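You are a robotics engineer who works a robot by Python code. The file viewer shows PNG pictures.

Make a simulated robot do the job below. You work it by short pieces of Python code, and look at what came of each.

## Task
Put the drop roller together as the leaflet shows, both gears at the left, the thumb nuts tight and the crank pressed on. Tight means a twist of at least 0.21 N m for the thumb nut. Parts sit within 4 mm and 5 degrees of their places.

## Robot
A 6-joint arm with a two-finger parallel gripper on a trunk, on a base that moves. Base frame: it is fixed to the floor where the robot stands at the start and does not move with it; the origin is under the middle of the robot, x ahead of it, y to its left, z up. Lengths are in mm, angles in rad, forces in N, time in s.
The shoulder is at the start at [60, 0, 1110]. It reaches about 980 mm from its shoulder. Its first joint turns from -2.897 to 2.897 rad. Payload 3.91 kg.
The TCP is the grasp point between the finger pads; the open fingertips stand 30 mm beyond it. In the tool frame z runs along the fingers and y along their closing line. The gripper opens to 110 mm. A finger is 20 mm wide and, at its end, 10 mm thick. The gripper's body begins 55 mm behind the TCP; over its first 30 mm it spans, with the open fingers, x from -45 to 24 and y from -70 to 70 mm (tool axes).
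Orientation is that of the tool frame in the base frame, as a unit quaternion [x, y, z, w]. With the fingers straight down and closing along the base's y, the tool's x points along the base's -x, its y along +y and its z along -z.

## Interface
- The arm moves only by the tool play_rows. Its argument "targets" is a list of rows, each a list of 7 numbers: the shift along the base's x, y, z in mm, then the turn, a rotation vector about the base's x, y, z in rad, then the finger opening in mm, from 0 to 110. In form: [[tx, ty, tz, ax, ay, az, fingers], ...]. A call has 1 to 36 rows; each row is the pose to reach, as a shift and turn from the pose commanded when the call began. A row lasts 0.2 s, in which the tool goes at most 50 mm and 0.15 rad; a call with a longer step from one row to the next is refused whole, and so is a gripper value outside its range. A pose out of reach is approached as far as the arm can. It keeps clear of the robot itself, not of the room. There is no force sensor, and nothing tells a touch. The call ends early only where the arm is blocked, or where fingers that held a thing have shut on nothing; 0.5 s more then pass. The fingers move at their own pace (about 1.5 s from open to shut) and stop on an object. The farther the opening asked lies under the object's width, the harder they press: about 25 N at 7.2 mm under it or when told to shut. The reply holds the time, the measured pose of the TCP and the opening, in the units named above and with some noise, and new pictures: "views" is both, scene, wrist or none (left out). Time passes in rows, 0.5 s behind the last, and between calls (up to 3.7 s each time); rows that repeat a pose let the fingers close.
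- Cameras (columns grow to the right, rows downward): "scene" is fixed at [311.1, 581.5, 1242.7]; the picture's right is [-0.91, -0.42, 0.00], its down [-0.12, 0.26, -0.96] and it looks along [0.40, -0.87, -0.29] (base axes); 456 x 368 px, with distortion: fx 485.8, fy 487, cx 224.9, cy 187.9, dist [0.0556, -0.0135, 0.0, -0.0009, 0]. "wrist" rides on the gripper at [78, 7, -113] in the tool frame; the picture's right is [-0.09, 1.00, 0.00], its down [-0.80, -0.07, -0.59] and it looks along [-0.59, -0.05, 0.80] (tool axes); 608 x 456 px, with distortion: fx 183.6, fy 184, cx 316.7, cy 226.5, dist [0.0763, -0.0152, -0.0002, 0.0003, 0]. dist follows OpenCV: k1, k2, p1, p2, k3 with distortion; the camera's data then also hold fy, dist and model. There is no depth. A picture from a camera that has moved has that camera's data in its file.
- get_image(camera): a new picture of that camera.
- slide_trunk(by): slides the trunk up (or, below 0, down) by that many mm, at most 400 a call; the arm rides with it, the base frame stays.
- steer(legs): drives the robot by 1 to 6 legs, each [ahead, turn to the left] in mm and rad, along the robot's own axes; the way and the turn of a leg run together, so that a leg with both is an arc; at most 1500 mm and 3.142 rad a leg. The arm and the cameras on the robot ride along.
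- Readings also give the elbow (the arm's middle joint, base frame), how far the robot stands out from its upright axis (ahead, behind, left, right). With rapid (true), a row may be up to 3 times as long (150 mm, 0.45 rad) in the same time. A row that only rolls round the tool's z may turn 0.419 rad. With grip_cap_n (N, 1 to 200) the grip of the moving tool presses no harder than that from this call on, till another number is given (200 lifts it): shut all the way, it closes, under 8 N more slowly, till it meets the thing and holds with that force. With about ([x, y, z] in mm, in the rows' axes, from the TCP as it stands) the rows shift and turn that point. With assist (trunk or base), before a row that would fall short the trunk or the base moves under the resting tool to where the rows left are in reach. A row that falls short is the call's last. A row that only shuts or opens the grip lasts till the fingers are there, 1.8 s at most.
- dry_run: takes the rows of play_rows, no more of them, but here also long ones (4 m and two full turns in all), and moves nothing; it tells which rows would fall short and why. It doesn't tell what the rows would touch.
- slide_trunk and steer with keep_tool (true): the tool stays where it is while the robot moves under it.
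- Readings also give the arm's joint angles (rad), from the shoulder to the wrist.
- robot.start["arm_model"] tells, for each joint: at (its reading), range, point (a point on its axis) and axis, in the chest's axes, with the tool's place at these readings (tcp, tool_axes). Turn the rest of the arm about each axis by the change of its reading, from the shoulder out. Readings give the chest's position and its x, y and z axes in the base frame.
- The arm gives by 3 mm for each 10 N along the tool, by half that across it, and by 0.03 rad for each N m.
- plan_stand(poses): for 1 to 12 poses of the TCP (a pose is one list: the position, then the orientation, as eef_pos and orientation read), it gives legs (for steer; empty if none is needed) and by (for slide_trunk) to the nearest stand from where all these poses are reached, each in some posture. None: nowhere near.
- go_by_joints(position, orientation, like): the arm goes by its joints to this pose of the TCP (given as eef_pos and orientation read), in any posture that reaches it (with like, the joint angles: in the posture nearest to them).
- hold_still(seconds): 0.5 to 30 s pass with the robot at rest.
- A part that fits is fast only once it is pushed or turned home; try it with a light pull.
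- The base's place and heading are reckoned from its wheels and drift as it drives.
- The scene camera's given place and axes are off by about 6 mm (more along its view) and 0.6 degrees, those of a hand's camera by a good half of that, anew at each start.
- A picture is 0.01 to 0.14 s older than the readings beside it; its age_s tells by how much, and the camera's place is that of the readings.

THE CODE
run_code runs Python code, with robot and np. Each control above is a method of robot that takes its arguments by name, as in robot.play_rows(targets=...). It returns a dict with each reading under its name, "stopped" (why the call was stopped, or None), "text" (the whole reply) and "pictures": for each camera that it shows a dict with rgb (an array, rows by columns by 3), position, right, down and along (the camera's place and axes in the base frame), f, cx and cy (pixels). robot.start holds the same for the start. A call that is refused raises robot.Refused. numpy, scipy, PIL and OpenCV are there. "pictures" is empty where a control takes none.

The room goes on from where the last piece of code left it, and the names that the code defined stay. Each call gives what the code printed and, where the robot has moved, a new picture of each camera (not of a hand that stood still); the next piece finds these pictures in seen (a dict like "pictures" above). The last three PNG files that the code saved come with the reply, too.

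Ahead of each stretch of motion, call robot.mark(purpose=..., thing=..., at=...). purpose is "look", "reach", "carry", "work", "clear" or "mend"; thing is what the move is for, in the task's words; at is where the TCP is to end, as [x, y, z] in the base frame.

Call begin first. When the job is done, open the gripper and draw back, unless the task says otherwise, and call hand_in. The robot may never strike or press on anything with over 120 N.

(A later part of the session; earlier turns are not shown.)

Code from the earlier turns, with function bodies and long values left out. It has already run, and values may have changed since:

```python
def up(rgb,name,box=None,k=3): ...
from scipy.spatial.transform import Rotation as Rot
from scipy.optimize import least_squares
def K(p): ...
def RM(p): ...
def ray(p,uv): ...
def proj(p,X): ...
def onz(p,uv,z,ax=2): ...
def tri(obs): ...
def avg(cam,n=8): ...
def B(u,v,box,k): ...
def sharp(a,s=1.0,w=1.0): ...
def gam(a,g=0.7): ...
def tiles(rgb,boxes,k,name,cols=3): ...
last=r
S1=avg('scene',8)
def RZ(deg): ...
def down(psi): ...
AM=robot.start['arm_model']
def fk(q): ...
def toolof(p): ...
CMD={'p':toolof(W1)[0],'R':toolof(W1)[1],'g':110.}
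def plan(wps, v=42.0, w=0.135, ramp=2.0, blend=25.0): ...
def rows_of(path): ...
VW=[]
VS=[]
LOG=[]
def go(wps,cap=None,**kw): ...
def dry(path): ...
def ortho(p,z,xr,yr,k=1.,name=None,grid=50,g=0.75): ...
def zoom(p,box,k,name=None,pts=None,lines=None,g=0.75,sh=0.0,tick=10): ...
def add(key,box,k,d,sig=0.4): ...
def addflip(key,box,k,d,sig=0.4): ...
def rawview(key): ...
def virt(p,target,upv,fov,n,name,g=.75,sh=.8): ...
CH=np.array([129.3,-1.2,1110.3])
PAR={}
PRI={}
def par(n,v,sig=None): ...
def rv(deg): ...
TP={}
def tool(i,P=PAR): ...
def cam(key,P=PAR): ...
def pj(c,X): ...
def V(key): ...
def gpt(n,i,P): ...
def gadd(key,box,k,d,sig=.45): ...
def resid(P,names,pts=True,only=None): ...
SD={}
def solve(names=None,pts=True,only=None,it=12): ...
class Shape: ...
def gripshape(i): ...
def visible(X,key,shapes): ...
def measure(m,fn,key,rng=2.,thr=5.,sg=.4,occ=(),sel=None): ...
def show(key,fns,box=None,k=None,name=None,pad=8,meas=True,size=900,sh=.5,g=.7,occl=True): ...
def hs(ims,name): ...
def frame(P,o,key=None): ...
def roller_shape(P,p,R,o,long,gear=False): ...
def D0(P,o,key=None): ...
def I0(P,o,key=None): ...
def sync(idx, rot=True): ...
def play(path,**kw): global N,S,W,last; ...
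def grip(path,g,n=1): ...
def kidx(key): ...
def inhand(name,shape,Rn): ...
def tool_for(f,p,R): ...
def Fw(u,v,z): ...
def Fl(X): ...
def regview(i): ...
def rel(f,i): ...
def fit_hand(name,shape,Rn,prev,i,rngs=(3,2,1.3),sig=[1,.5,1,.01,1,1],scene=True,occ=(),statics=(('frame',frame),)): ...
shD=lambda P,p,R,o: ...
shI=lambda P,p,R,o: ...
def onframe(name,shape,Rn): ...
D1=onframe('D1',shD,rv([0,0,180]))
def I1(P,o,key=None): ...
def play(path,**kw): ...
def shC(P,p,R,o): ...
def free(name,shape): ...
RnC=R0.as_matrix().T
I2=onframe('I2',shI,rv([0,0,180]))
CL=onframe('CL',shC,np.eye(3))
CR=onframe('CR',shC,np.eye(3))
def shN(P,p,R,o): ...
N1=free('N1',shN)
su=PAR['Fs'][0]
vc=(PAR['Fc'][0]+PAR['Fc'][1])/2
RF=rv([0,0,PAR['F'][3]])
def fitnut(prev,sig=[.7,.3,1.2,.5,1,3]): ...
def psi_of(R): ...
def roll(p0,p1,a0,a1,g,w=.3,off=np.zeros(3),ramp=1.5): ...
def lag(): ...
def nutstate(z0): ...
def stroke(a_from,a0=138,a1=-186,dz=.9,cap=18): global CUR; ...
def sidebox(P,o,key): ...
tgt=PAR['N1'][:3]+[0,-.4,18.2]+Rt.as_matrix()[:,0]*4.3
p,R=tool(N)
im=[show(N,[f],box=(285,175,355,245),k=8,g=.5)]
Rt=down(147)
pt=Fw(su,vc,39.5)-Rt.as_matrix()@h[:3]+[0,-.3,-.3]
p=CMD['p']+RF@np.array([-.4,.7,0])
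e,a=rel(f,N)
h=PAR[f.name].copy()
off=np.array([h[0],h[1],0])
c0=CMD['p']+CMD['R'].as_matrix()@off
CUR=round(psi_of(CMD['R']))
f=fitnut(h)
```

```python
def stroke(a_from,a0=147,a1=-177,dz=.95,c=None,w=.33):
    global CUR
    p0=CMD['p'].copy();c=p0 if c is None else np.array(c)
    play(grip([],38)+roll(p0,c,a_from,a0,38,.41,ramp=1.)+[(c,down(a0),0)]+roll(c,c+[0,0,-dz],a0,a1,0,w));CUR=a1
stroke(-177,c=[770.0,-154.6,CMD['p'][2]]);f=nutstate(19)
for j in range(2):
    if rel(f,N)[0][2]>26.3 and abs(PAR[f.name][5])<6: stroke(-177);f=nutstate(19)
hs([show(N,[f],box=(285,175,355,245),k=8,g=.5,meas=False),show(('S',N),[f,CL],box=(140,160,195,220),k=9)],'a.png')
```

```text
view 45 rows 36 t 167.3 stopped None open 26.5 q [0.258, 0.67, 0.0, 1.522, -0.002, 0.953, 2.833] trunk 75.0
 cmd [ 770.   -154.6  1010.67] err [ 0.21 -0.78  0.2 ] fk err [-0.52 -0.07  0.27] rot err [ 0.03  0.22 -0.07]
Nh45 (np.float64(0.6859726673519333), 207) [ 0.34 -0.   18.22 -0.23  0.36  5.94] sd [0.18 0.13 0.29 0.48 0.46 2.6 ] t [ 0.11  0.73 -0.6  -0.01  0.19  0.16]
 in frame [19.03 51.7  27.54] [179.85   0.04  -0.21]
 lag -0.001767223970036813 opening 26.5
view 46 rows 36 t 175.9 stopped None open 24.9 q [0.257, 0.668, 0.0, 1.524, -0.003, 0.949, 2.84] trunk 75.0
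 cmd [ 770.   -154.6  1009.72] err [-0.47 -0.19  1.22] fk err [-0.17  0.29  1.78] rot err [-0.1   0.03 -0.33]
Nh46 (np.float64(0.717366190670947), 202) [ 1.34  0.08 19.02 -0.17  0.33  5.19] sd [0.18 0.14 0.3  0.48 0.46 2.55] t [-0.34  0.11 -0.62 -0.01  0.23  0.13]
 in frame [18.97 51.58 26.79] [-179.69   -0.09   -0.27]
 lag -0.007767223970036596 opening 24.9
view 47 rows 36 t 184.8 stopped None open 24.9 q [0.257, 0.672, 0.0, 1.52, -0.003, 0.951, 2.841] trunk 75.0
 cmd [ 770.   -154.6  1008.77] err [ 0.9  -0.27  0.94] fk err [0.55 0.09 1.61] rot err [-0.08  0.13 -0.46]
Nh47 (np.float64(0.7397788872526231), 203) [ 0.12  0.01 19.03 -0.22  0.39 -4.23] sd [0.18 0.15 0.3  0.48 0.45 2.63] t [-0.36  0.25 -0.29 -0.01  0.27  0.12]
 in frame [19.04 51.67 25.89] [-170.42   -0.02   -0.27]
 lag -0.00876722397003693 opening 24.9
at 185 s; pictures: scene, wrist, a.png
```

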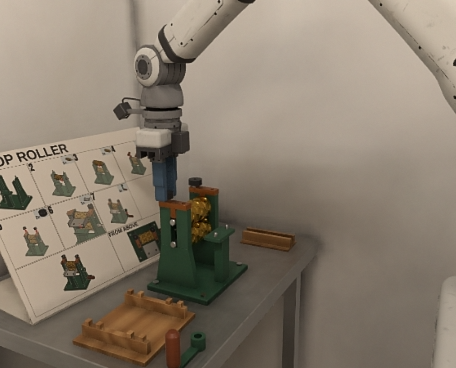

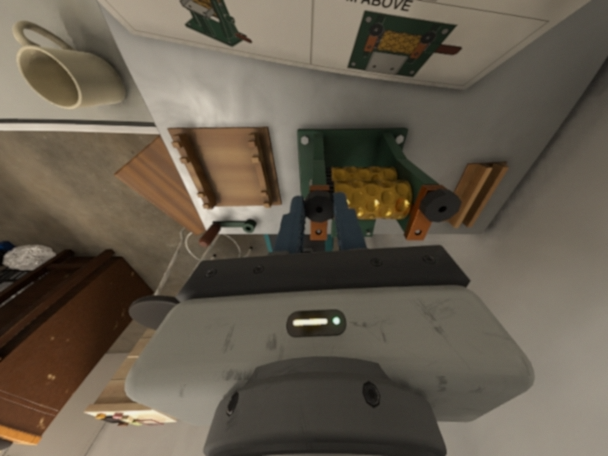

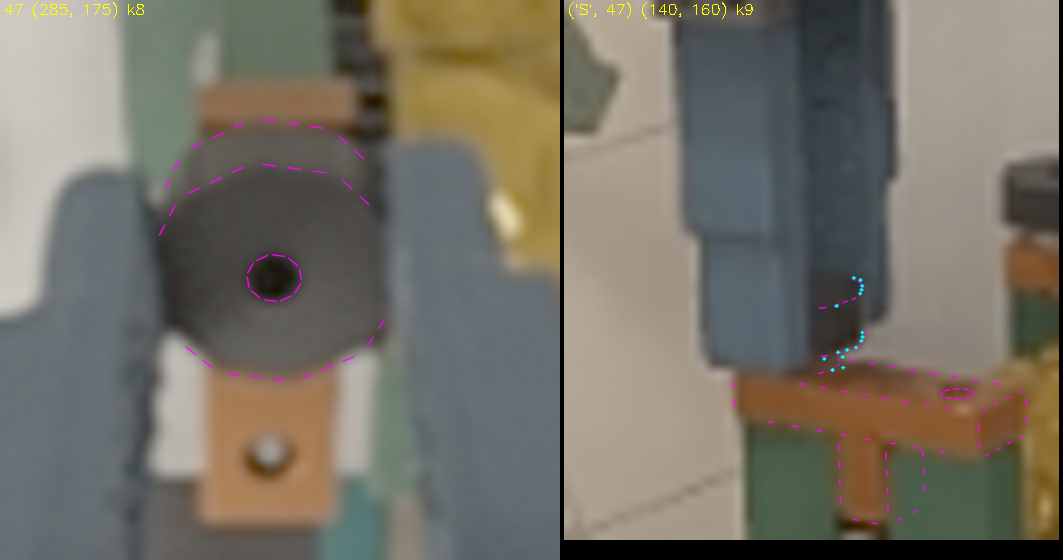

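```python
stroke(-177,a0=149,a1=-15,dz=.5,w=.25);f=nutstate(19)
while lag()<.008 and CUR>-170:
    p0=CMD['p'].copy();a1=max(CUR-54,-177)
    play(roll(p0,p0+[0,0,-.1],CUR,a1,0,.13));CUR=a1;f=nutstate(19)
hs([show(N,[f],box=(285,175,355,245),k=8,g=.5,meas=False),show(('S',N),[f,CL],box=(140,160,195,220),k=9)],'a.png')
```

```text
view 48 rows 30 t 192.3 stopped None open 24.9 q [0.258, 0.67, 0.0, 1.529, -0.002, 0.941, 0.002] trunk 75.0
 cmd [ 770.   -154.6  1008.27] err [-0.59 -0.33  0.07] fk err [-0.78  0.03  0.42] rot err [-0.15 -0.03  0.16]
Nh48 (np.float64(0.6819276543422031), 227) [-1.42 -0.06 18.14  0.03  0.14 -6.75] sd [0.23 0.15 0.31 0.48 0.47 2.87] t [-0.41  0.74  0.02 -0.04  0.08  0.04]
 in frame [18.85 51.64 25.73] [-5.35  0.19 -0.2 ]
 lag 0.0017993877991494007 opening 24.9
view 49 rows 9 t 194.4 stopped None open 26.5 q [0.258, 0.674, 0.0, 1.522, 0.003, 0.946, 0.93] trunk 75.0
 cmd [ 770.   -154.6  1008.17] err [0.84 0.34 0.37] fk err [0.71 0.49 0.37] rot err [0.16 0.05 0.79]
Nh49 (np.float64(0.719787681301808), 202) [-0.49  0.06 18.03 -0.04 -0.04  9.91] sd [0.26 0.13 0.36 0.47 0.45 2.89] t [-0.49 -0.15 -0.48 -0.23  0.07 -0.04]
 in frame [19.06 51.45 25.52] [-75.46   0.07  -0.1 ]
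 lag 0.01627718387608723 opening 26.5
at 194 s; pictures: scene, wrist, a.png
```

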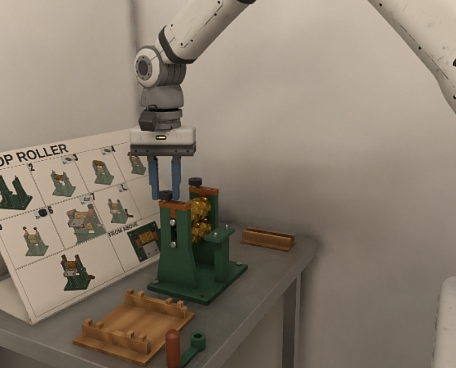

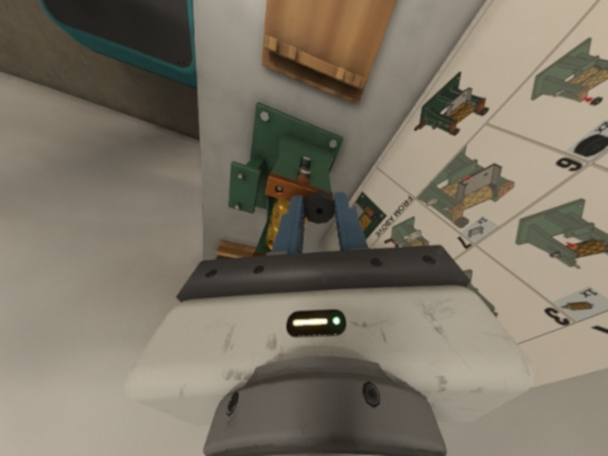

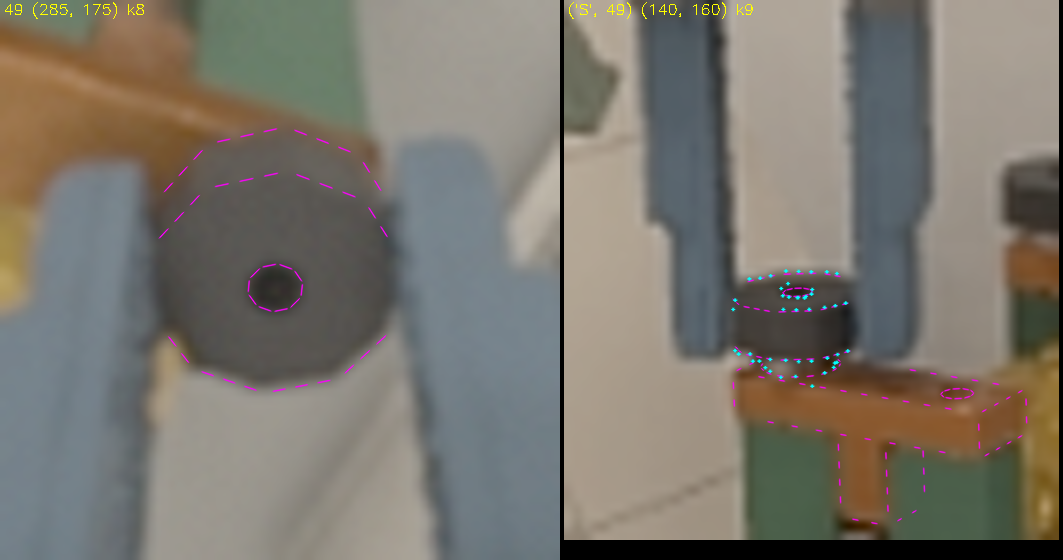

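```python
robot.mark(purpose="clear",thing="left thumb nut",at=[770,-155,1050])
play(grip([],42));print('lag',lag())
def crop3(k,X,r=32,kk=7,g=.55):
    uv=pj(cam(k),np.array(X,float))[0];b=(int(max(0,min(608-2*r,uv[0]-r))),int(max(0,uv[1]-r)));return show(k,[],box=(b[0],b[1],b[0]+2*r,b[1]+2*r),k=kk,g=g)
hs([crop3(14,(955,-453,805),60,5),crop3(21,(955,-453,805),30,9),crop3(37,(955,-453,805),55,5)],'a.png')
hs([ortho(V('W1'),0,(100,800),(-100,600),1.,grid=50),ortho(V(40),0,(100,800),(-100,600),1.,grid=50)],'b.png')
print('leaflet top right',tri([(V('S'),(139,126.5))]+[(V(14),(488,0))])[0] if 0 else [onz(V('S'),(139,126.5),y,1) for y in(-365,-380)])
print('stool',onz(V('W1'),(385,101),0),onz(V(40),(373,97),0),tri([(V('W1'),(426,104)),(V(40),(512,68))]) if 0 else '')
```

```text
view 50 rows 1 t 195.3 stopped None open 42.3 q [0.26, 0.672, 0.0, 1.525, 0.002, 0.946, 0.941] trunk 75.0
 cmd [ 770.   -154.6  1008.17] err [-0.42 -0.97 -0.32] fk err [-0.58 -0.59  0.6 ] rot err [0.15 0.07 0.09]
lag 0.0032771838760873306
leaflet top right [array([ 969.32, -365.  , 1066.29]), array([ 979.95, -380.  , 1063.37])]
stool [485.18 158.66   0.  ] [653.16  55.75   0.  ]
at 195 s; pictures: scene, wrist, a.png, b.png
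```

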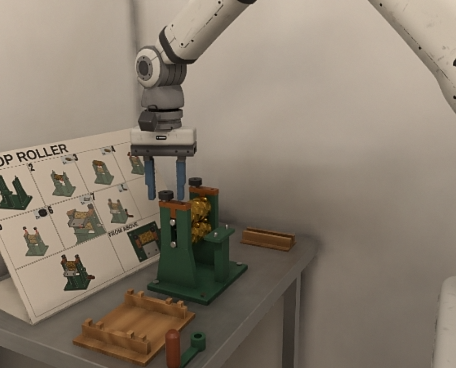

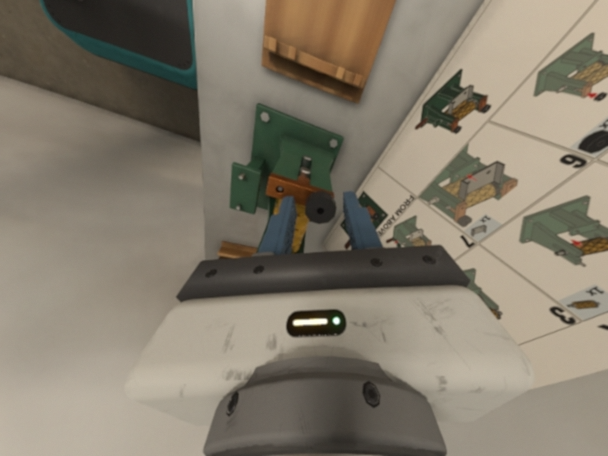

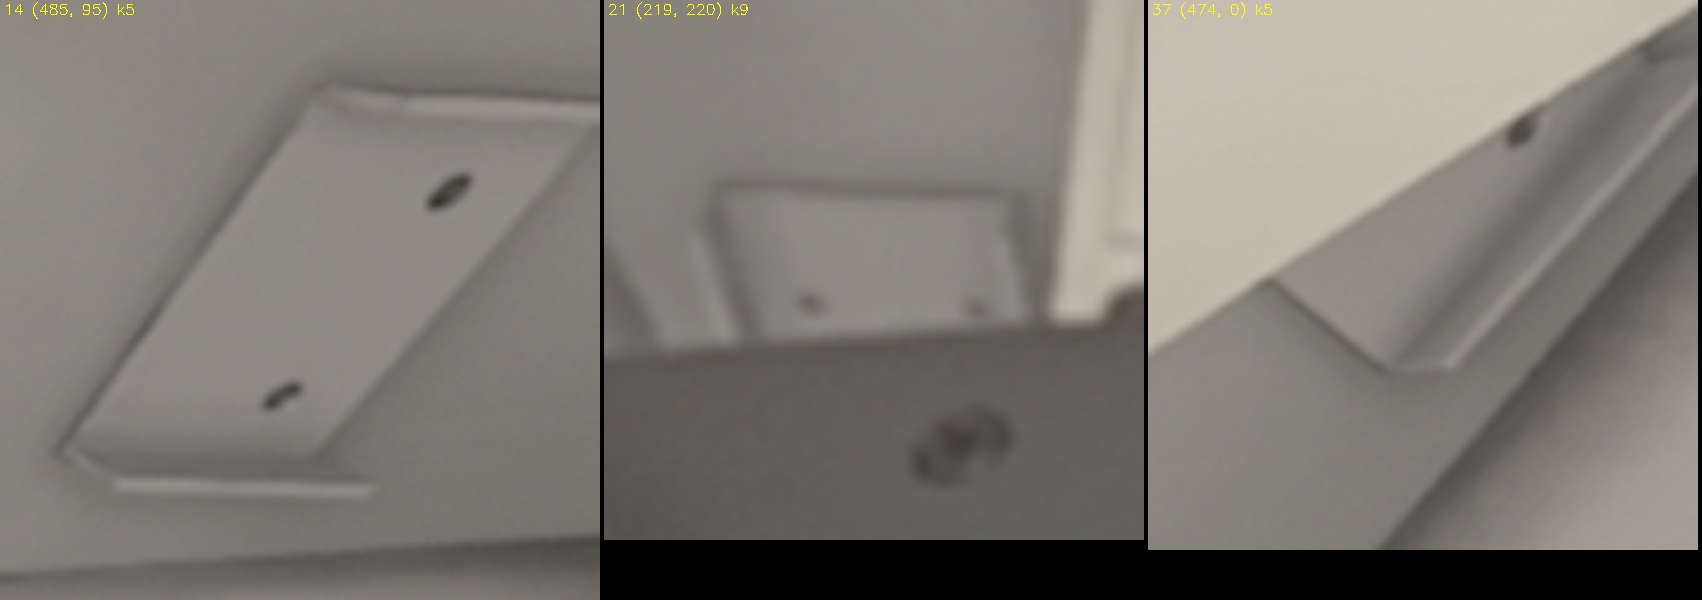

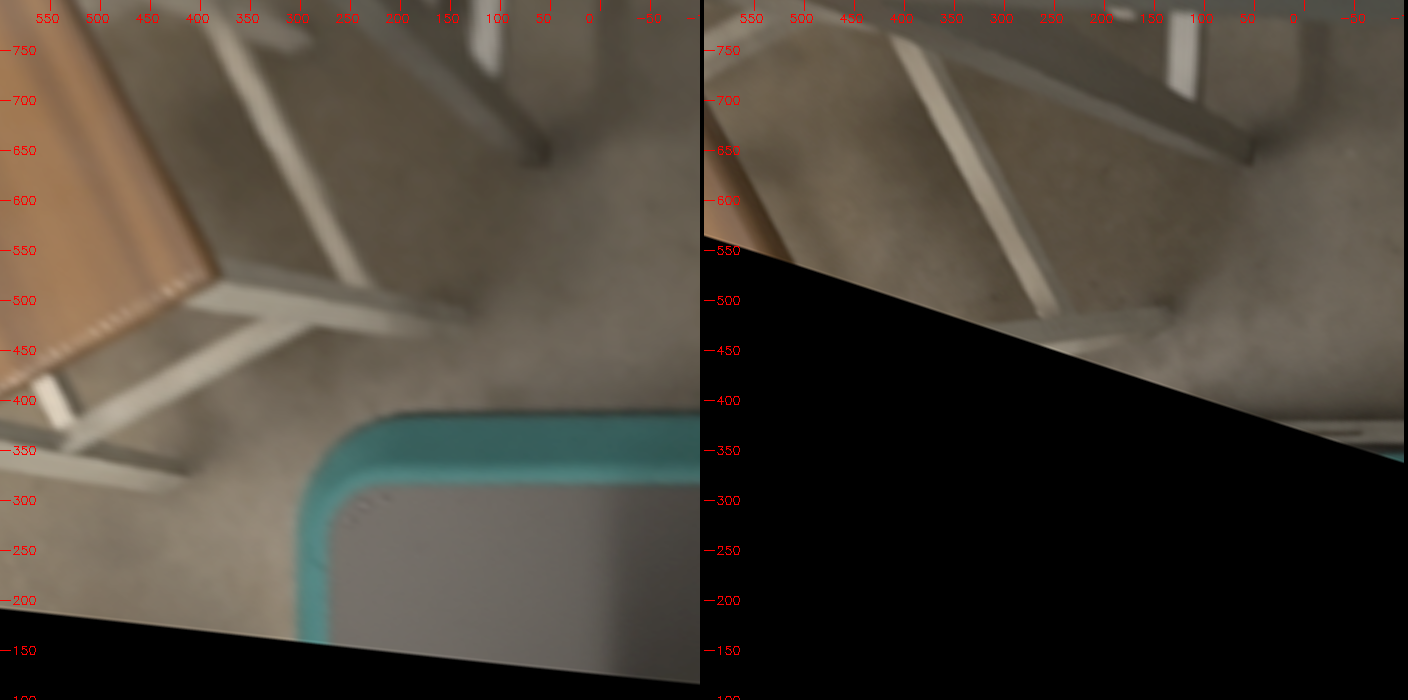

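```python
RNG=np.array(AM['range']);JI=[0,1,3,4,5,6]
def ik(p,R,ch,hd,q0):
    Rh=rv([0,0,np.degrees(hd)]);pl=Rh.T@(np.array(p)-ch);Rl=Rh.T@R.as_matrix()
    def f(x):
        q=np.zeros(7);q[JI]=x;a,b=fk(q);return np.r_[a-pl,200*Rot.from_matrix(b@Rl.T).as_rotvec()]
    r=least_squares(f,np.array(q0)[JI]);q=np.zeros(7);q[JI]=r.x;return q,np.linalg.norm(r.fun)
def crank_grasp(theta,phi):
    # tool axes in the crank's frame (x: hub->handle, z: hub axis toward the handle's side)
    t,f=np.radians([theta,phi]);u=np.array([np.cos(f),np.sin(f),0]);a=np.array([0,0,1.])
    z=-np.cos(t)*a+np.sin(t)*u;x=np.sin(t)*a+np.cos(t)*u;return np.stack([x,np.cross(z,x),z],1)
K0=rv([0,0,90]);K1=RF@np.array([[0,1,0],[0,0,-1],[-1,0,0.]]);print(np.linalg.det(K1))
G=crank_grasp(50,-20)
poses=[((957,-453,834),down(-190)),(Fw(-62,0,-22),down(-2.7)),(np.array([627,-3,811])-20*(K0@G)[:,2],Rot.from_matrix(K0@G)),(Fw(0,-75,-69)-20*(K1@G)[:,2],Rot.from_matrix(K1@G)),(Fw(0,-105,-69)-20*(K1@G)[:,2],Rot.from_matrix(K1@G))]
print(robot.plan_stand(poses=[[*map(float,p),*map(float,R.as_quat())] for p,R in poses])['text'])
for hd,d in((-.6,140),(-.6,160)):
    ch=CH+[d*np.cos(hd),d*np.sin(hd),0]
    for (p,R),q7 in zip(poses,(2.8,0,1.5,-1.5,-1.5)):
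        print(hd,d,ik(p,R,ch,hd,[0,.7,0,1.5,0,.9,q7]),'wrist',np.array(p)-205*R.as_matrix()[:,2],'cam',np.array(p)+R.as_matrix()@[100,5,-125])
```

```text
1.0
legs: [[0.0, -0.785], [212.1, 0.0], [0.0, -0.785]]
by: 0.0
-0.6 140 (array([-0.13,  1.32,  0.  ,  0.72, -0.  ,  1.1 ,  2.84]), np.float64(3.287614188334891e-13)) wrist [ 957. -453. 1039.] cam [1054.61 -475.29  959.  ]
-0.6 140 (array([-0.38,  0.43,  0.  ,  2.24, -0.  ,  0.48, -0.17]), np.float64(1.3129909041946847e-13)) wrist [ 687.15 -202.46 1147.5 ] cam [ 587.5  -192.75 1067.5 ]
-0.6 140 (array([-0.42,  0.92,  0.  ,  2.49,  1.94,  0.95, -0.33]), np.float64(2.5344593178180743e-13)) wrist [ 568.05 -164.97  955.63] cam [615.69 -48.69 980.81]
-0.6 140 (array([-0.04,  0.9 ,  0.  ,  1.58,  0.46,  1.33, -2.22]), np.float64(4.830580253458837e-12)) wrist [ 797.65 -427.53 1057.46] cam [ 748.87 -450.44  941.18]
-0.6 140 (array([-0.  ,  0.93,  0.  ,  1.52,  0.43,  1.37, -2.23]), np.float64(2.7691195888869353e-11)) wrist [ 796.24 -457.49 1057.46] cam [ 747.47 -480.41  941.18]
-0.6 160 (array([-0.13,  1.24,  0.  ,  0.89, -0.  ,  1.01,  2.85]), np.float64(2.0503437639298996e-11)) wrist [ 957. -453. 1039.] cam [1054.61 -475.29  959.  ]
-0.6 160 (array([-0.4 ,  0.4 ,  0.  ,  2.3 , -0.  ,  0.45, -0.15]), np.float64(3.036549234017031e-13)) wrist [ 687.15 -202.46 1147.5 ] cam [ 587.5  -192.75 1067.5 ]
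-0.6 160 (array([-0.45,  0.93,  0.  ,  2.54,  2.01,  0.98, -0.39]), np.float64(2.95749296358788e-13)) wrist [ 568.05 -164.97  955.63] cam [615.69 -48.69 980.81]
-0.6 160 (array([-0.04,  0.87,  0.  ,  1.66,  0.47,  1.29, -2.24]), np.float64(1.8490392130759e-12)) wrist [ 797.65 -427.53 1057.46] cam [ 748.87 -450.44  941.18]
-0.6 160 (array([-0.  ,  0.9 ,  0.  ,  1.6 ,  0.44,  1.33, -2.25]), np.float64(1.5114357321164035e-11)) wrist [ 796.24 -457.49 1057.46] cam [ 747.47 -480.41  941.18]
at 195 s; pictures: scene, wrist
```

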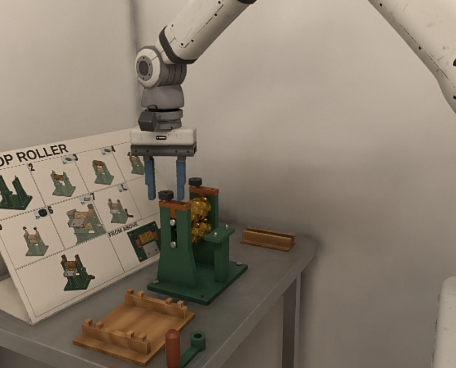

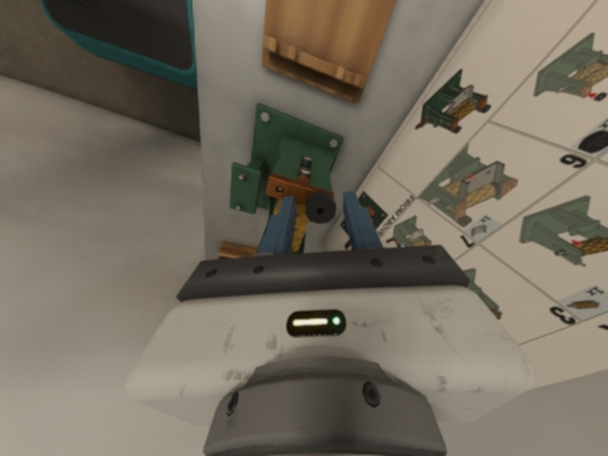

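```python
par('Td',[-17,42,38,2.5,14,3,22.2,3.5,8],[2,2,2,1,3,1,.5,.5,3])
def shT(P,p,R,o):
    s=Shape(p,R,o);x0,x1,hw,wt,wh,ft,hv,hr,ch=P['Td']
    s.box(x0,x1,-hw,hw,-ft,0)
    for x in(x0,x1):
        s.seg((x,-hw,0),(x,hw,0),10,.12);s.seg((x,-hw,-ft),(x,hw,-ft),10,.08)
    for k in(-1,1):
        s.box(x0,x1-ch,k*(hw-wt),k*hw,0,wh);s.circ((0,k*hv,0),2,hr,12)
        for y in(hw,hw-wt): s.seg((x0,k*y,wh),(x1-ch,k*y,wh),10,.06);s.seg((x0,k*y,0),(x0,k*y,wh),3,.2)
        s.seg((x0,k*hw,-ft),(x1,k*hw,-ft),8,.08)
    return s.out()
hl=tri([(V(14),B(449,191,(485,95),5)),(V(21),B(977-604,307,(219,220),9))]);hr_=tri([(V(14),B(282,396,(485,95),5)),(V(21),B(810-604,303,(219,220),9))]);print(hl,hr_)
print([onz(V(14),B(u,v,(485,95),5),802) for u,v in[(449,191),(282,396),(60,452),(325,90),(315,457)]])
robot.mark(purpose="reach",thing="tray",at=[960,-454,834])
go([(CMD['p']+[0,0,35],CMD['R'],42,20),((800,-340,1050),down(-150),92)],w=.145,blend=14)
r=robot.steer(legs=[[0,-.6],[145,0]],keep_tool=True);print(r['text'])
```

```text
(array([ 975.14, -433.75,  800.36]), [[-0.3, -0.2], [-0.1, 0.1]]) (array([ 963.04, -475.63,  804.39]), [[-0.2, -0.2], [-0.1, 0.1]])
[array([ 973.73, -433.48,  802.  ]), array([ 966.16, -477.28,  802.  ]), array([ 922.52, -485.49,  802.  ]), array([ 937.57, -409.72,  802.  ]), array([ 982.86, -495.5 ,  802.  ])]
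view 51 rows 14 t 198.6 stopped None open 91.8 q [0.506, 0.892, 0.0, 0.991, 0.002, 1.262, 2.112] trunk 75.0
 cmd [ 800. -340. 1050.] err [ 0.83  0.38 -0.2 ] fk err [ 0.04  0.8  -0.46] rot err [ 0.23  0.1  -0.07]
t: 207.8
eef_pos: [805.8, -329.2, 1050.1]
orientation: [0.964, 0.266, 0.0, 0.001]
opening: 91.8
joint angles: [-0.138, 0.497, 0.0, 1.709, 0.0, 0.934, 2.15]
elbow: [517.4, -190.7, 1443.8]
trunk travel left (down, up): [-535.0, 75.0]
robot x, y, heading: [269.3, -59.7, -0.589]
stands out: [661.0, 260.0, 263.0, 263.0]
chest position: [266.8, -59.3, 1110.1]
chest axes: [[0.8318, -0.555, -0.0001], [0.555, 0.8318, -0.0001], [0.0002, 0.0, 1.0]]
at 208 s; pictures: scene, wrist
```

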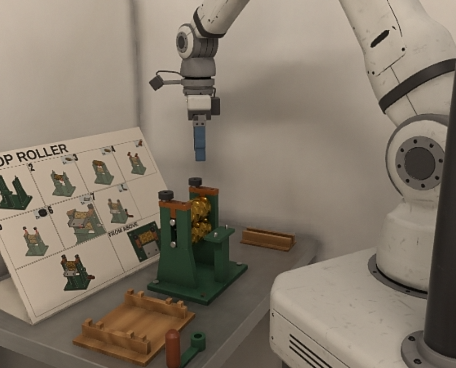

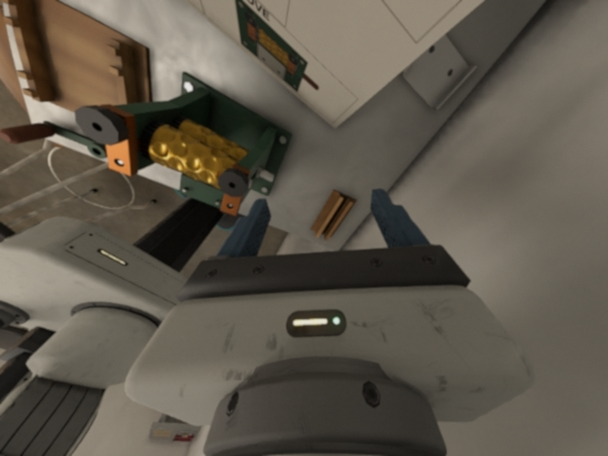

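```python
last=r;W=avg('wrist',8);S=avg('scene',6);W['g']=r['opening'];VW.append(W);VS.append(S);N=len(VW)-1
LOG.append((dict(CMD),{k:v for k,v in r.items() if k!='pictures'}))
ST={'ch':np.array([267.5,-59.4,1110.3]),'hd':np.degrees(-.5886),'t':np.zeros(3),'a':0.}
def Tw(p): return rv([0,0,ST['a']])@(np.array(p)-[750,-200,0])+[750,-200,0]+ST['t']
def regview(i):
    r=LOG[i][1];pf,Rf=fk(r['joint angles']);Rh=rv([0,0,ST['hd']]);pf=Rh@pf+ST['ch']+[0,0,75-r['trunk travel left (down, up)'][1]]
    pc,Rc=toolof(VW[i]);p=.4*pf+.3*pc+.3*np.array(r['eef_pos'])
    R=Rot.concatenate([Rot.from_matrix(Rh@Rf),Rc]).mean([.65,.35]).as_matrix()
    TP[i]=(Tw(p),rv([0,0,ST['a']])@R);par('t%s'%i,np.zeros(6),[.8]*3+[.12]*3);return pf,pc
print(regview(N))
par('NL',[su,vc,25.4,0,0,-3],[.5,.5,.5,.1,.1,5]);NL=onframe('NL',shN,np.eye(3))
par('NR',[su,-vc,25.4,0,0,11],[.5,.5,.5,.1,.1,5]);NR=onframe('NR',shN,np.eye(3))
STAT=[('frame',frame),('CL',CL),('CR',CR),('NL',NL),('NR',NR),('D1',D1),('I2',I2)]
def locate(i,rngs=(3,2,1.3),extra=[],names=[]):
    st=STAT+extra
    for rng in rngs:
        for m,g in st: measure(m,g,i,rng,sg=.5,thr=6,occ=[s[1] for s in st if s[1] is not g])
        res=solve(['t%d'%i]+names,False,[(m,i) for m,g in st])
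    print('view',i,res,PAR['t%d'%i],SD['t%d'%i])
locate(51)
par('t%d'%N,np.zeros(6),[15,15,1,.15,.15,2]);locate(N,(6,4,3,2,1.3))
hs([show(i,[s[1] for s in STAT],size=800) for i in(51,N)],'a.png')
```

```text
(array([ 807.53, -329.86, 1049.96]), array([ 807.12, -329.84, 1049.15]))
view 51 (np.float64(0.7339915258875822), 326) [-0.53  1.29 -0.75  0.02  0.09  0.  ] [0.18 0.13 0.18 0.05 0.05 0.05]
view 52 (np.float64(0.9695273530466284), 111) [-2.68 -5.55  2.72  0.16  0.15 -0.6 ] [0.44 0.31 0.35 0.1  0.1  0.14]
at 208 s; pictures: a.png
```

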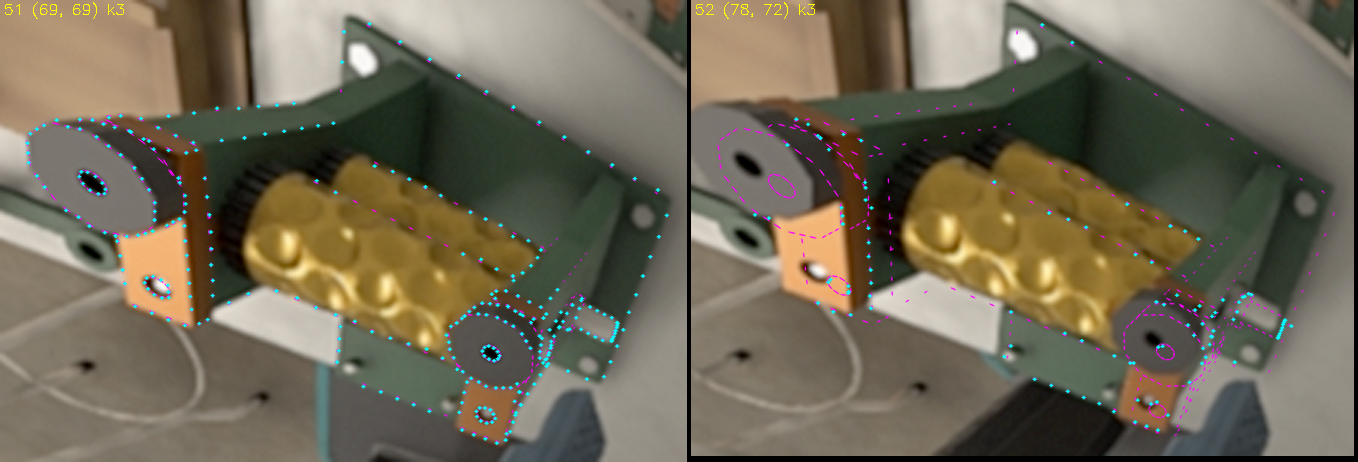

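```python
cor=[(Fw(su,vc,25.4),(748,165)),(Fw(su,-vc,25.4),(1152,339)),(Fw(-su,vc,9.4),(815,270)),(PAR['p_bFL'],(1022,46)),(PAR['p_bNR'],(1250,354)),(PAR['p_hub'],(746,237))]
X=np.array([c[0] for c in cor]);U=np.array([B(c[1][0]-691,c[1][1],(78,72),3) for c in cor])
def ff(d):
    P=dict(PAR);P['t52']=np.array([d[0],d[1],0,0,0,d[2]]);return (pj(cam(52,P),X)-U).ravel()
rr=least_squares(ff,[0,0,0]);print(rr.x,rr.fun)
par('t52',[rr.x[0],rr.x[1],0,0,0,rr.x[2]],[5,5,1,.15,.15,1]);locate(52,(2.5,1.5,1.3))
def fingers(P,o,key):
    p,R=tool(kidx(key),P);s=Shape(p,R,o);g=VW[kidx(key)]['g']/2+.7
    for k in(-1,1):
        s.box(-9.3,9.3,k*g,k*(g+9),0,30);s.rect(-9.3,9.3,k*g,k*(g+9),30,4,3)
        for x in(-9.3,9.3):
            for y in(g,g+9): s.seg((x,k*y,5),(x,k*y,30),5)
    s.rect(-23,23,-55,55,-55,10,20,.03);s.box(-23,23,-55,55,-100,-55)
    return s.out()
hs([show(52,[s[1] for s in STAT],size=900),show(('S',52),[fingers],occl=False,size=600),show(('S',51),[fingers],occl=False,size=600)],'a.png')
print(tool(52)[0],psi_of(Rot.from_matrix(tool(52)[1])))
```

```text
[-8.17 -9.47 -0.9 ] [ 0.17 -0.16  0.07 -0.19 -0.32  0.5   0.27 -0.16 -0.1  -0.06 -0.12  0.12]
view 52 (np.float64(0.7212351037169843), 324) [-8.33 -9.   -0.82  0.03  0.14 -0.86] [0.21 0.14 0.2  0.06 0.06 0.06]
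[ 798.56 -338.66 1048.94] -149.86800562074595
at 208 s; pictures: a.png
```

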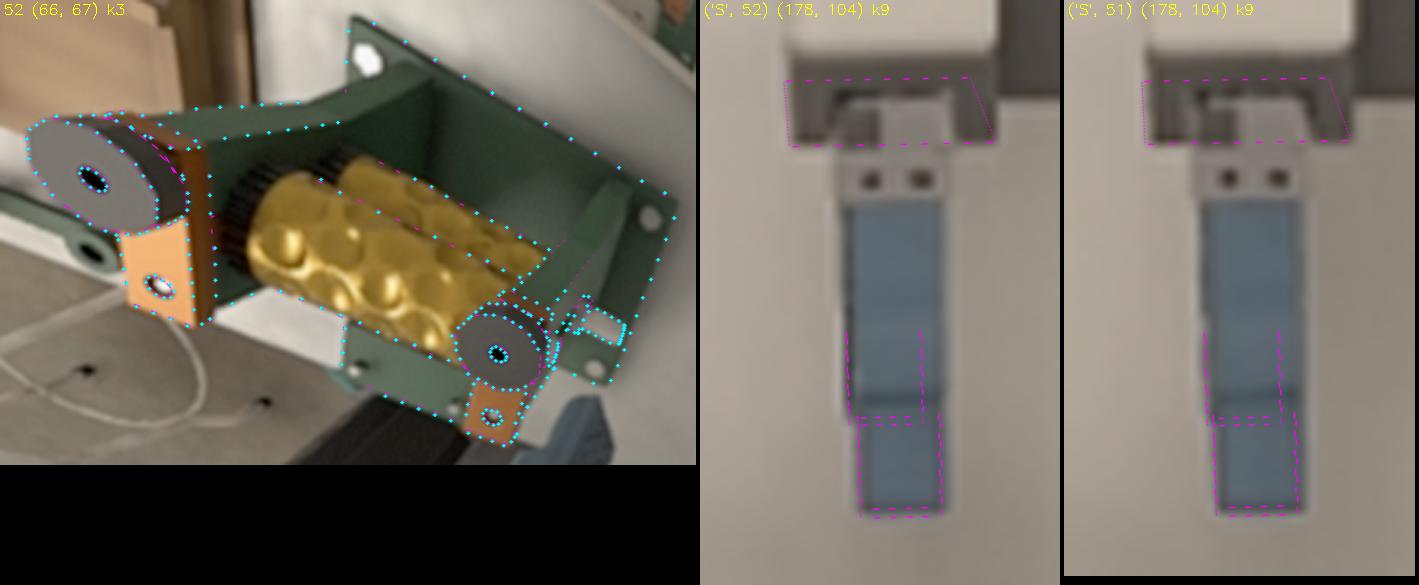

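```python
ptrue=tool(52)[0]+[.4,0,.7];ST['a']=-.86;ST['t']=np.zeros(3);regview(52);ST['t']=ptrue-TP[52][0];ST['t'][2]=0;regview(52);locate(52,(2,1.3));print(ST)
CMD.update(p=TP[52][0].copy(),R=down(psi_of(Rot.from_matrix(TP[52][1]))));LOG[52]=(dict(CMD),LOG[52][1]);print(CMD['p'],psi_of(CMD['R']))
_rows_of=rows_of
def rows_of(path):
    A=rv([0,0,-ST['a']]);return [[*map(float,A@r[:3]),*map(float,A@r[3:6]),r[6]] for r in _rows_of(path)]
par('T0',[969.5,-455.2,803,0,0,170],[3,3,1.5,.01,.01,3]);T0=free('T0',shT)
for rng in(3,2,1.3):
    for k in(14,52,51):
        measure('T0',T0,k,rng,sg=.6,thr=4,sel=(lambda q,uv:q[:,1]>-12) if k>14 else None)
    print(solve(['T0','Td'],False,['T0']))
print(PAR['T0'],PAR['Td'])
hs([show(k,[T0],size=700,g=.55) for k in(14,52)],'a.png')
c=PAR['T0'][:3]+rv(PAR['T0'][3:])@[4,0,0];Rt=down(PAR['T0'][5]-360);print(c)
path=plan([((875,-447,1000),Rt,92),((c[0],c[1],890),Rt,92,30)],w=.14);dry(path+[((c[0],c[1],832),Rt,92)])
```

```text
view 52 (np.float64(0.7222276469898937), 323) [-0.36  0.03 -0.75  0.02  0.13  0.02] [0.19 0.13 0.19 0.05 0.06 0.05]
{'ch': array([ 267.5,  -59.4, 1110.3]), 'hd': np.float64(-33.724295821400254), 't': array([-5.98, -8.16,  0.  ]), 'a': -0.86}
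[ 798.96 -338.66 1049.76] -149.87110249243634
(np.float64(0.8974922167016373), 211)
(np.float64(0.7932362152464795), 216)
(np.float64(0.6692186303616738), 202)
[ 966.7  -453.79  804.8    -0.      0.    169.86] [-17.21  40.03  38.84   2.87  12.82   3.12  21.56   3.42   7.98]
[ 962.77 -453.09  804.8 ]
every row is in reach
at 208 s; pictures: scene, wrist, a.png
```

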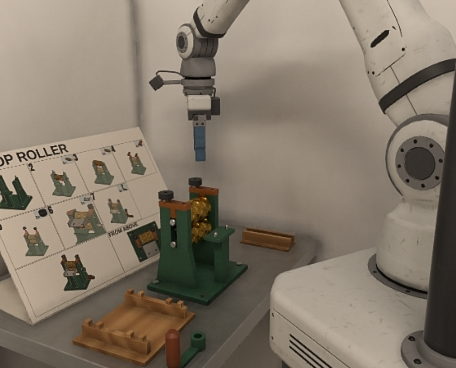

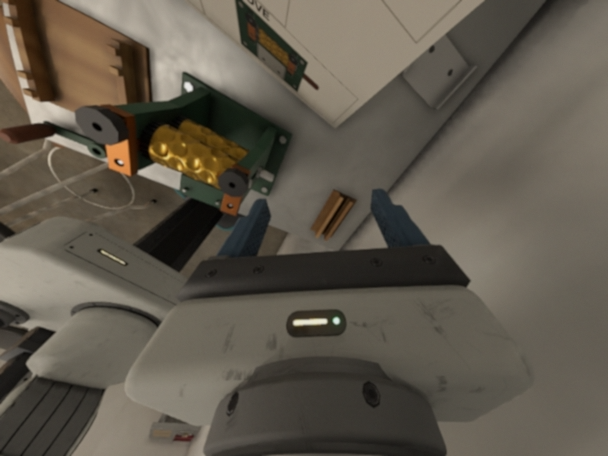

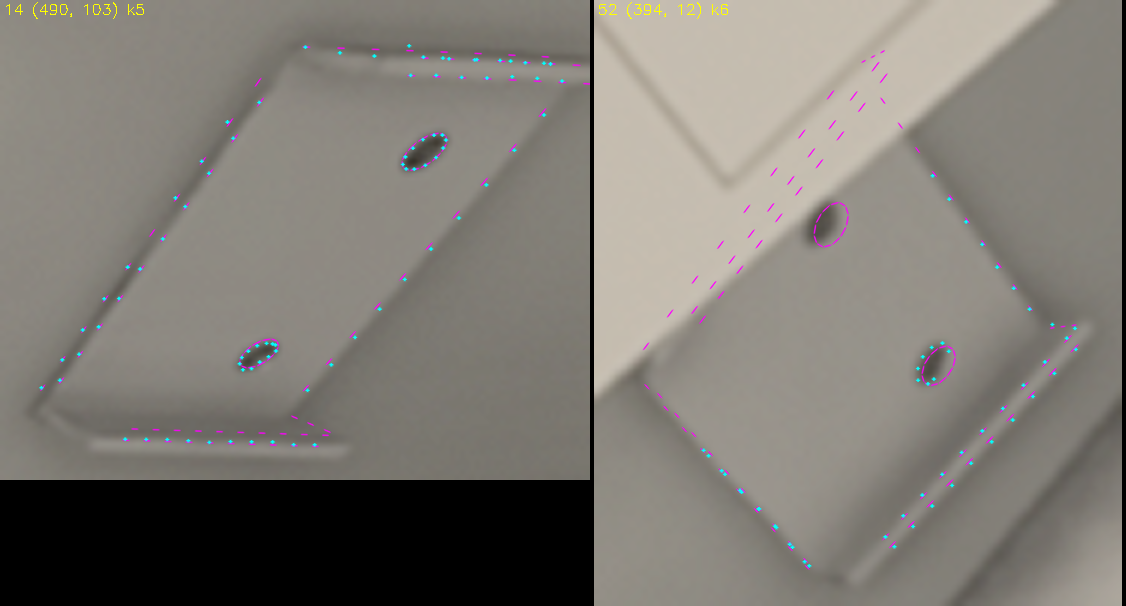

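```python
v=V('S');im=S1['rgb'].astype(float).mean(2)
for row in(10,40,70,100,120):
    pr=im[row-4:row+5,120:150].mean(0);u=120+np.argmin(pr);print(row,u,onz(v,(u,row),-536,1))
p,R=tool('W1')
for u,w in[(878,262),(790,188),(795,348),(705,275)]:
    print('camera housing',[R.T@(onz(v,B(u,w,(300,0),7),p[1]+dy,1)-p) for dy in(-8,20)])
hs([ortho(V(52),800,(850,1200),(-600,-330),3.,grid=20,g=.5),ortho(V(21),800,(850,1200),(-100,170),3.,grid=20,g=.6)],'a.png')
```

```text
10 133 [1086.79 -536.   1331.56]
40 136 [1083.27 -536.   1258.91]
70 137 [1085.89 -536.   1183.48]
100 138 [1088.52 -536.   1105.  ]
120 139 [1089.16 -536.   1051.  ]
camera housing [array([  98.08,   -8.05, -125.06]), array([ 100.  ,   19.95, -124.85])]
camera housing [array([  79.73,   -8.06, -139.86]), array([  82.3 ,   19.94, -139.13])]
camera housing [array([  84.01,   -8.04, -108.44]), array([  86.43,   19.96, -108.82])]
camera housing [array([  64.92,   -8.05, -123.21]), array([  68.01,   19.95, -123.07])]
at 208 s; pictures: a.png
```

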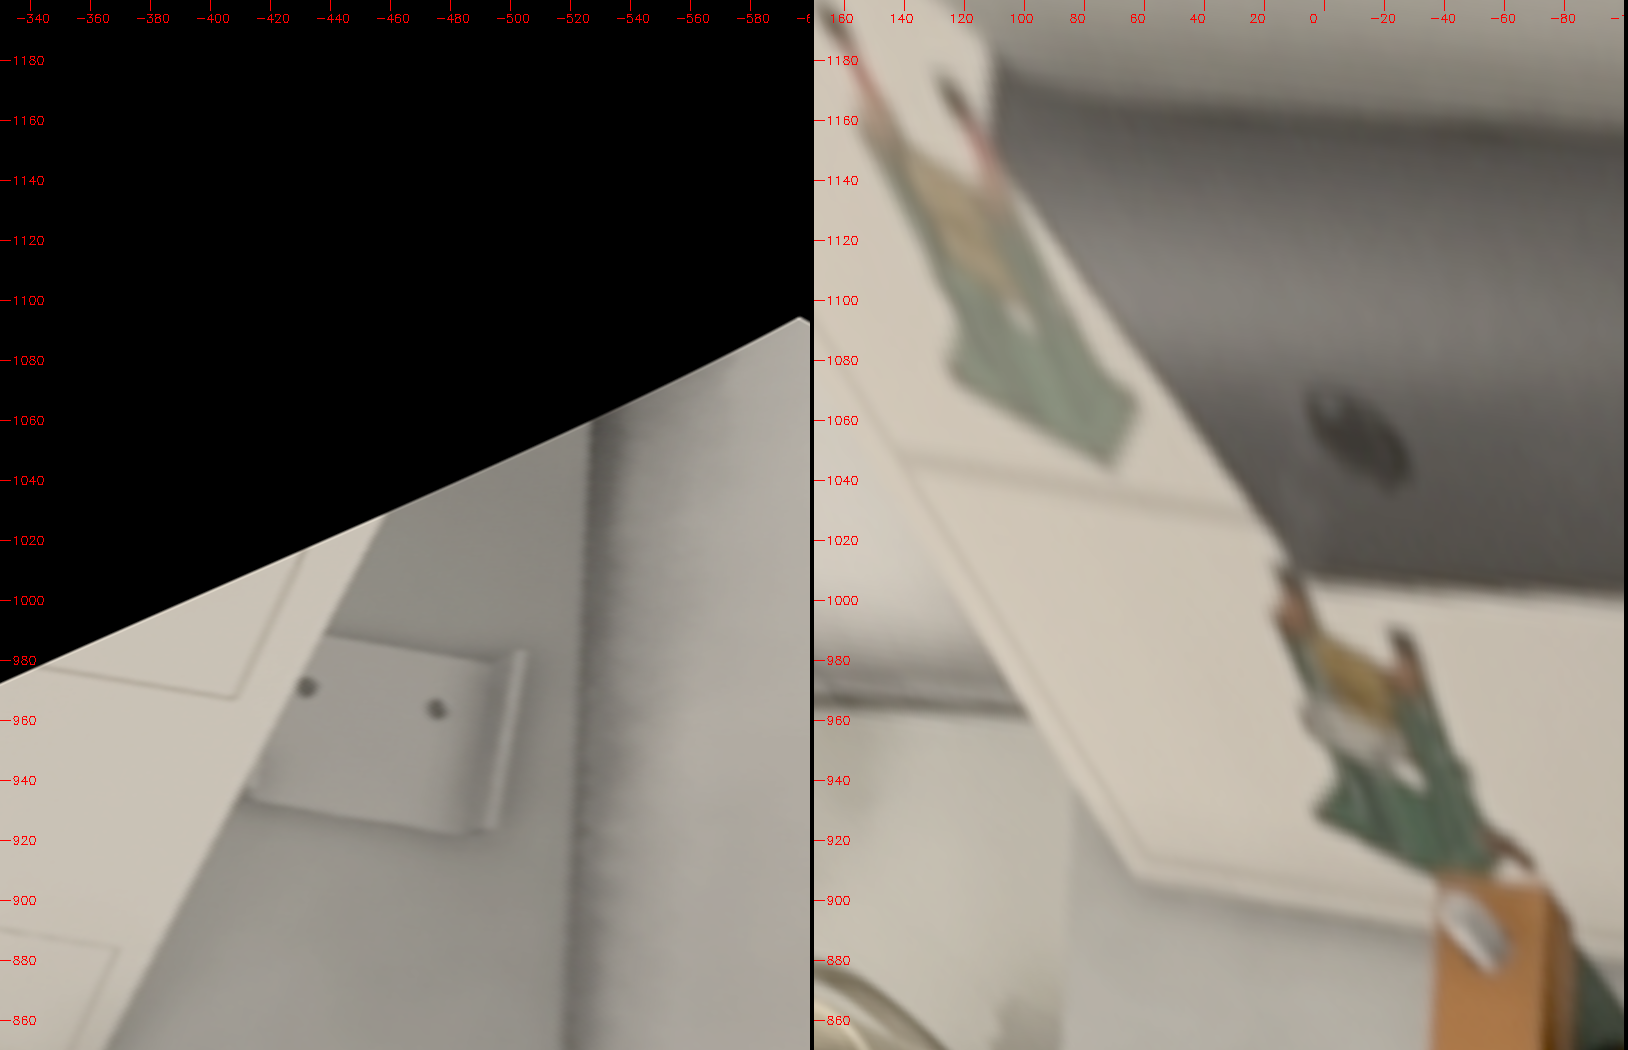

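```python
c=PAR['T0'][:3]+rv(PAR['T0'][3:])@[5,0,0]
go([((875,-445,1000),Rt,92),((c[0],c[1]+.5,885),Rt,92,28)],w=.14)
PAR['Td'][4]=17;PRI['Td'][0][4]=17;PAR['T0'][2]=803.5;PAR['Td'][6]=22.2
for rng in(3,2,1.3):
    for k in(14,52,51,N):
        measure('T0',T0,k,rng,sg=.6,thr=4,sel=(lambda q,uv:q[:,1]>-12) if k in(51,52) else None)
    print(solve(['T0','Td','t%d'%N],False,['T0']))
print(PAR['T0'],PAR['Td'],PAR['t%d'%N]);p,R=tool(N);print(R.T@(PAR['T0'][:3]-p))
hs([show(k,[T0],size=750,g=.55) for k in(14,N)],'a.png')
```

```text
view 53 rows 13 t 210.9 stopped None open 91.8 q [-0.099, 1.223, 0.0, 0.784, 0.0, 1.131, 2.817] trunk 75.0
 cmd [ 961.78 -452.41  885.  ] err [ 0.12  0.33 -1.29] fk err [-35.19 524.42  -0.76] rot err [-0.09 -0.19 -0.12]
(np.float64(0.8875510990637185), 334)
(np.float64(0.8127347419095607), 330)
(np.float64(0.7141291934483828), 314)
[ 966.63 -453.45  804.76   -0.     -0.    170.04] [-17.34  39.87  37.12   0.74  18.24   2.99  21.64   3.29   7.85] [-1.14  0.45  1.98  0.    0.05 -0.02]
[ 5.88  0.65 80.95]
at 211 s; pictures: scene, wrist, a.png
```

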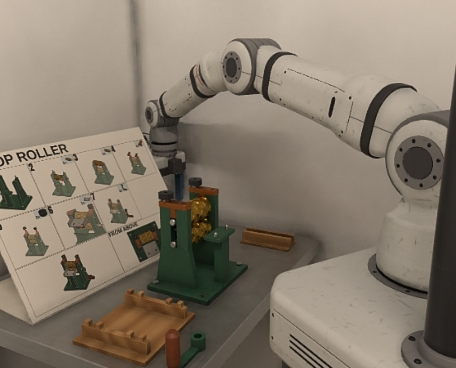

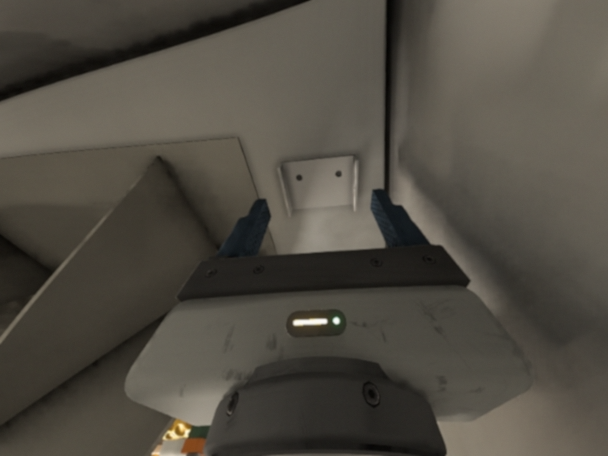

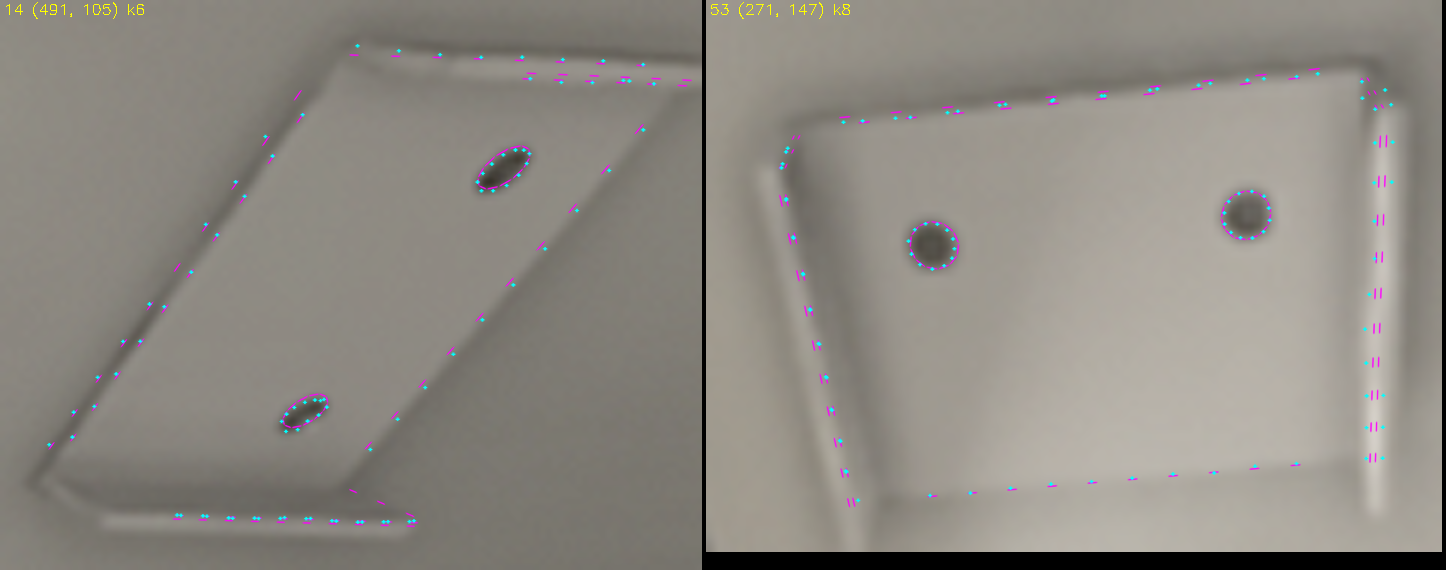

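```python
par('Td',[-17.3,40,39.5,3,18.5,3.5,21.9,3.3,8],[1,1,.7,.3,1.5,.7,.3,.5,3])
for rng in(1.5,1.2):
    for k in(14,52,51,N):
        measure('T0',T0,k,rng,sg=.6,thr=4,sel=(lambda q,uv:q[:,1]>-12) if k in(51,52) else None)
    print(solve(['T0','Td','t%d'%N],False,['T0']))
print(PAR['T0'],PAR['Td'],PAR['t%d'%N]);p,R=tool(N);im=[show(N,[T0],size=700,g=.55)]
tgt=PAR['T0'][:3]+rv(PAR['T0'][3:])@[8,0,30]-(p-CMD['p']);print(tgt)
play(grip(plan([(tgt,down(PAR['T0'][5]-360+.1),92,13)]),0,2))
Th=fit_hand('Th%d'%N,shT,RnC,[8,0,30,0,0,0],N,statics=(),sig=[1.5,.5,1.5,.5,.5,1],scene=False,rngs=(2.5,1.5,1.2))
hs(im+[show(N,[Th],size=800,g=.55)],'a.png')
```

```text
(np.float64(0.6541148622200622), 302)
(np.float64(0.6187111289477037), 296)
[ 966.68 -453.64  804.74   -0.     -0.    170.05] [-17.28  39.91  39.23   2.9   18.48   3.04  21.72   3.32   8.  ] [-1.06 -0.01  2.23  0.01  0.05  0.  ]
[ 959.74 -452.57  833.8 ]
view 54 rows 8 t 213.5 stopped None open 79.5 q [-0.098, 1.299, 0.0, 0.768, 0.0, 1.073, 2.805] trunk 75.0
 cmd [ 959.74 -452.57  833.8 ] err [-0.31 -0.27  0.52] fk err [-34.9  523.66  -0.23] rot err [-0.01 -0.11  0.19]
Th54 (np.float64(0.7187686875041714), 98) [ 8.54 -0.1  31.57 -0.07  0.01  0.18] sd [0.15 0.08 0.27 0.38 0.32 0.24] t [-0.  0. -0.  0.  0.  0.]
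 in frame [ 230.3  -238.26 -161.73] [172.86  -0.1   -0.08]
at 214 s; pictures: scene, wrist, a.png
```

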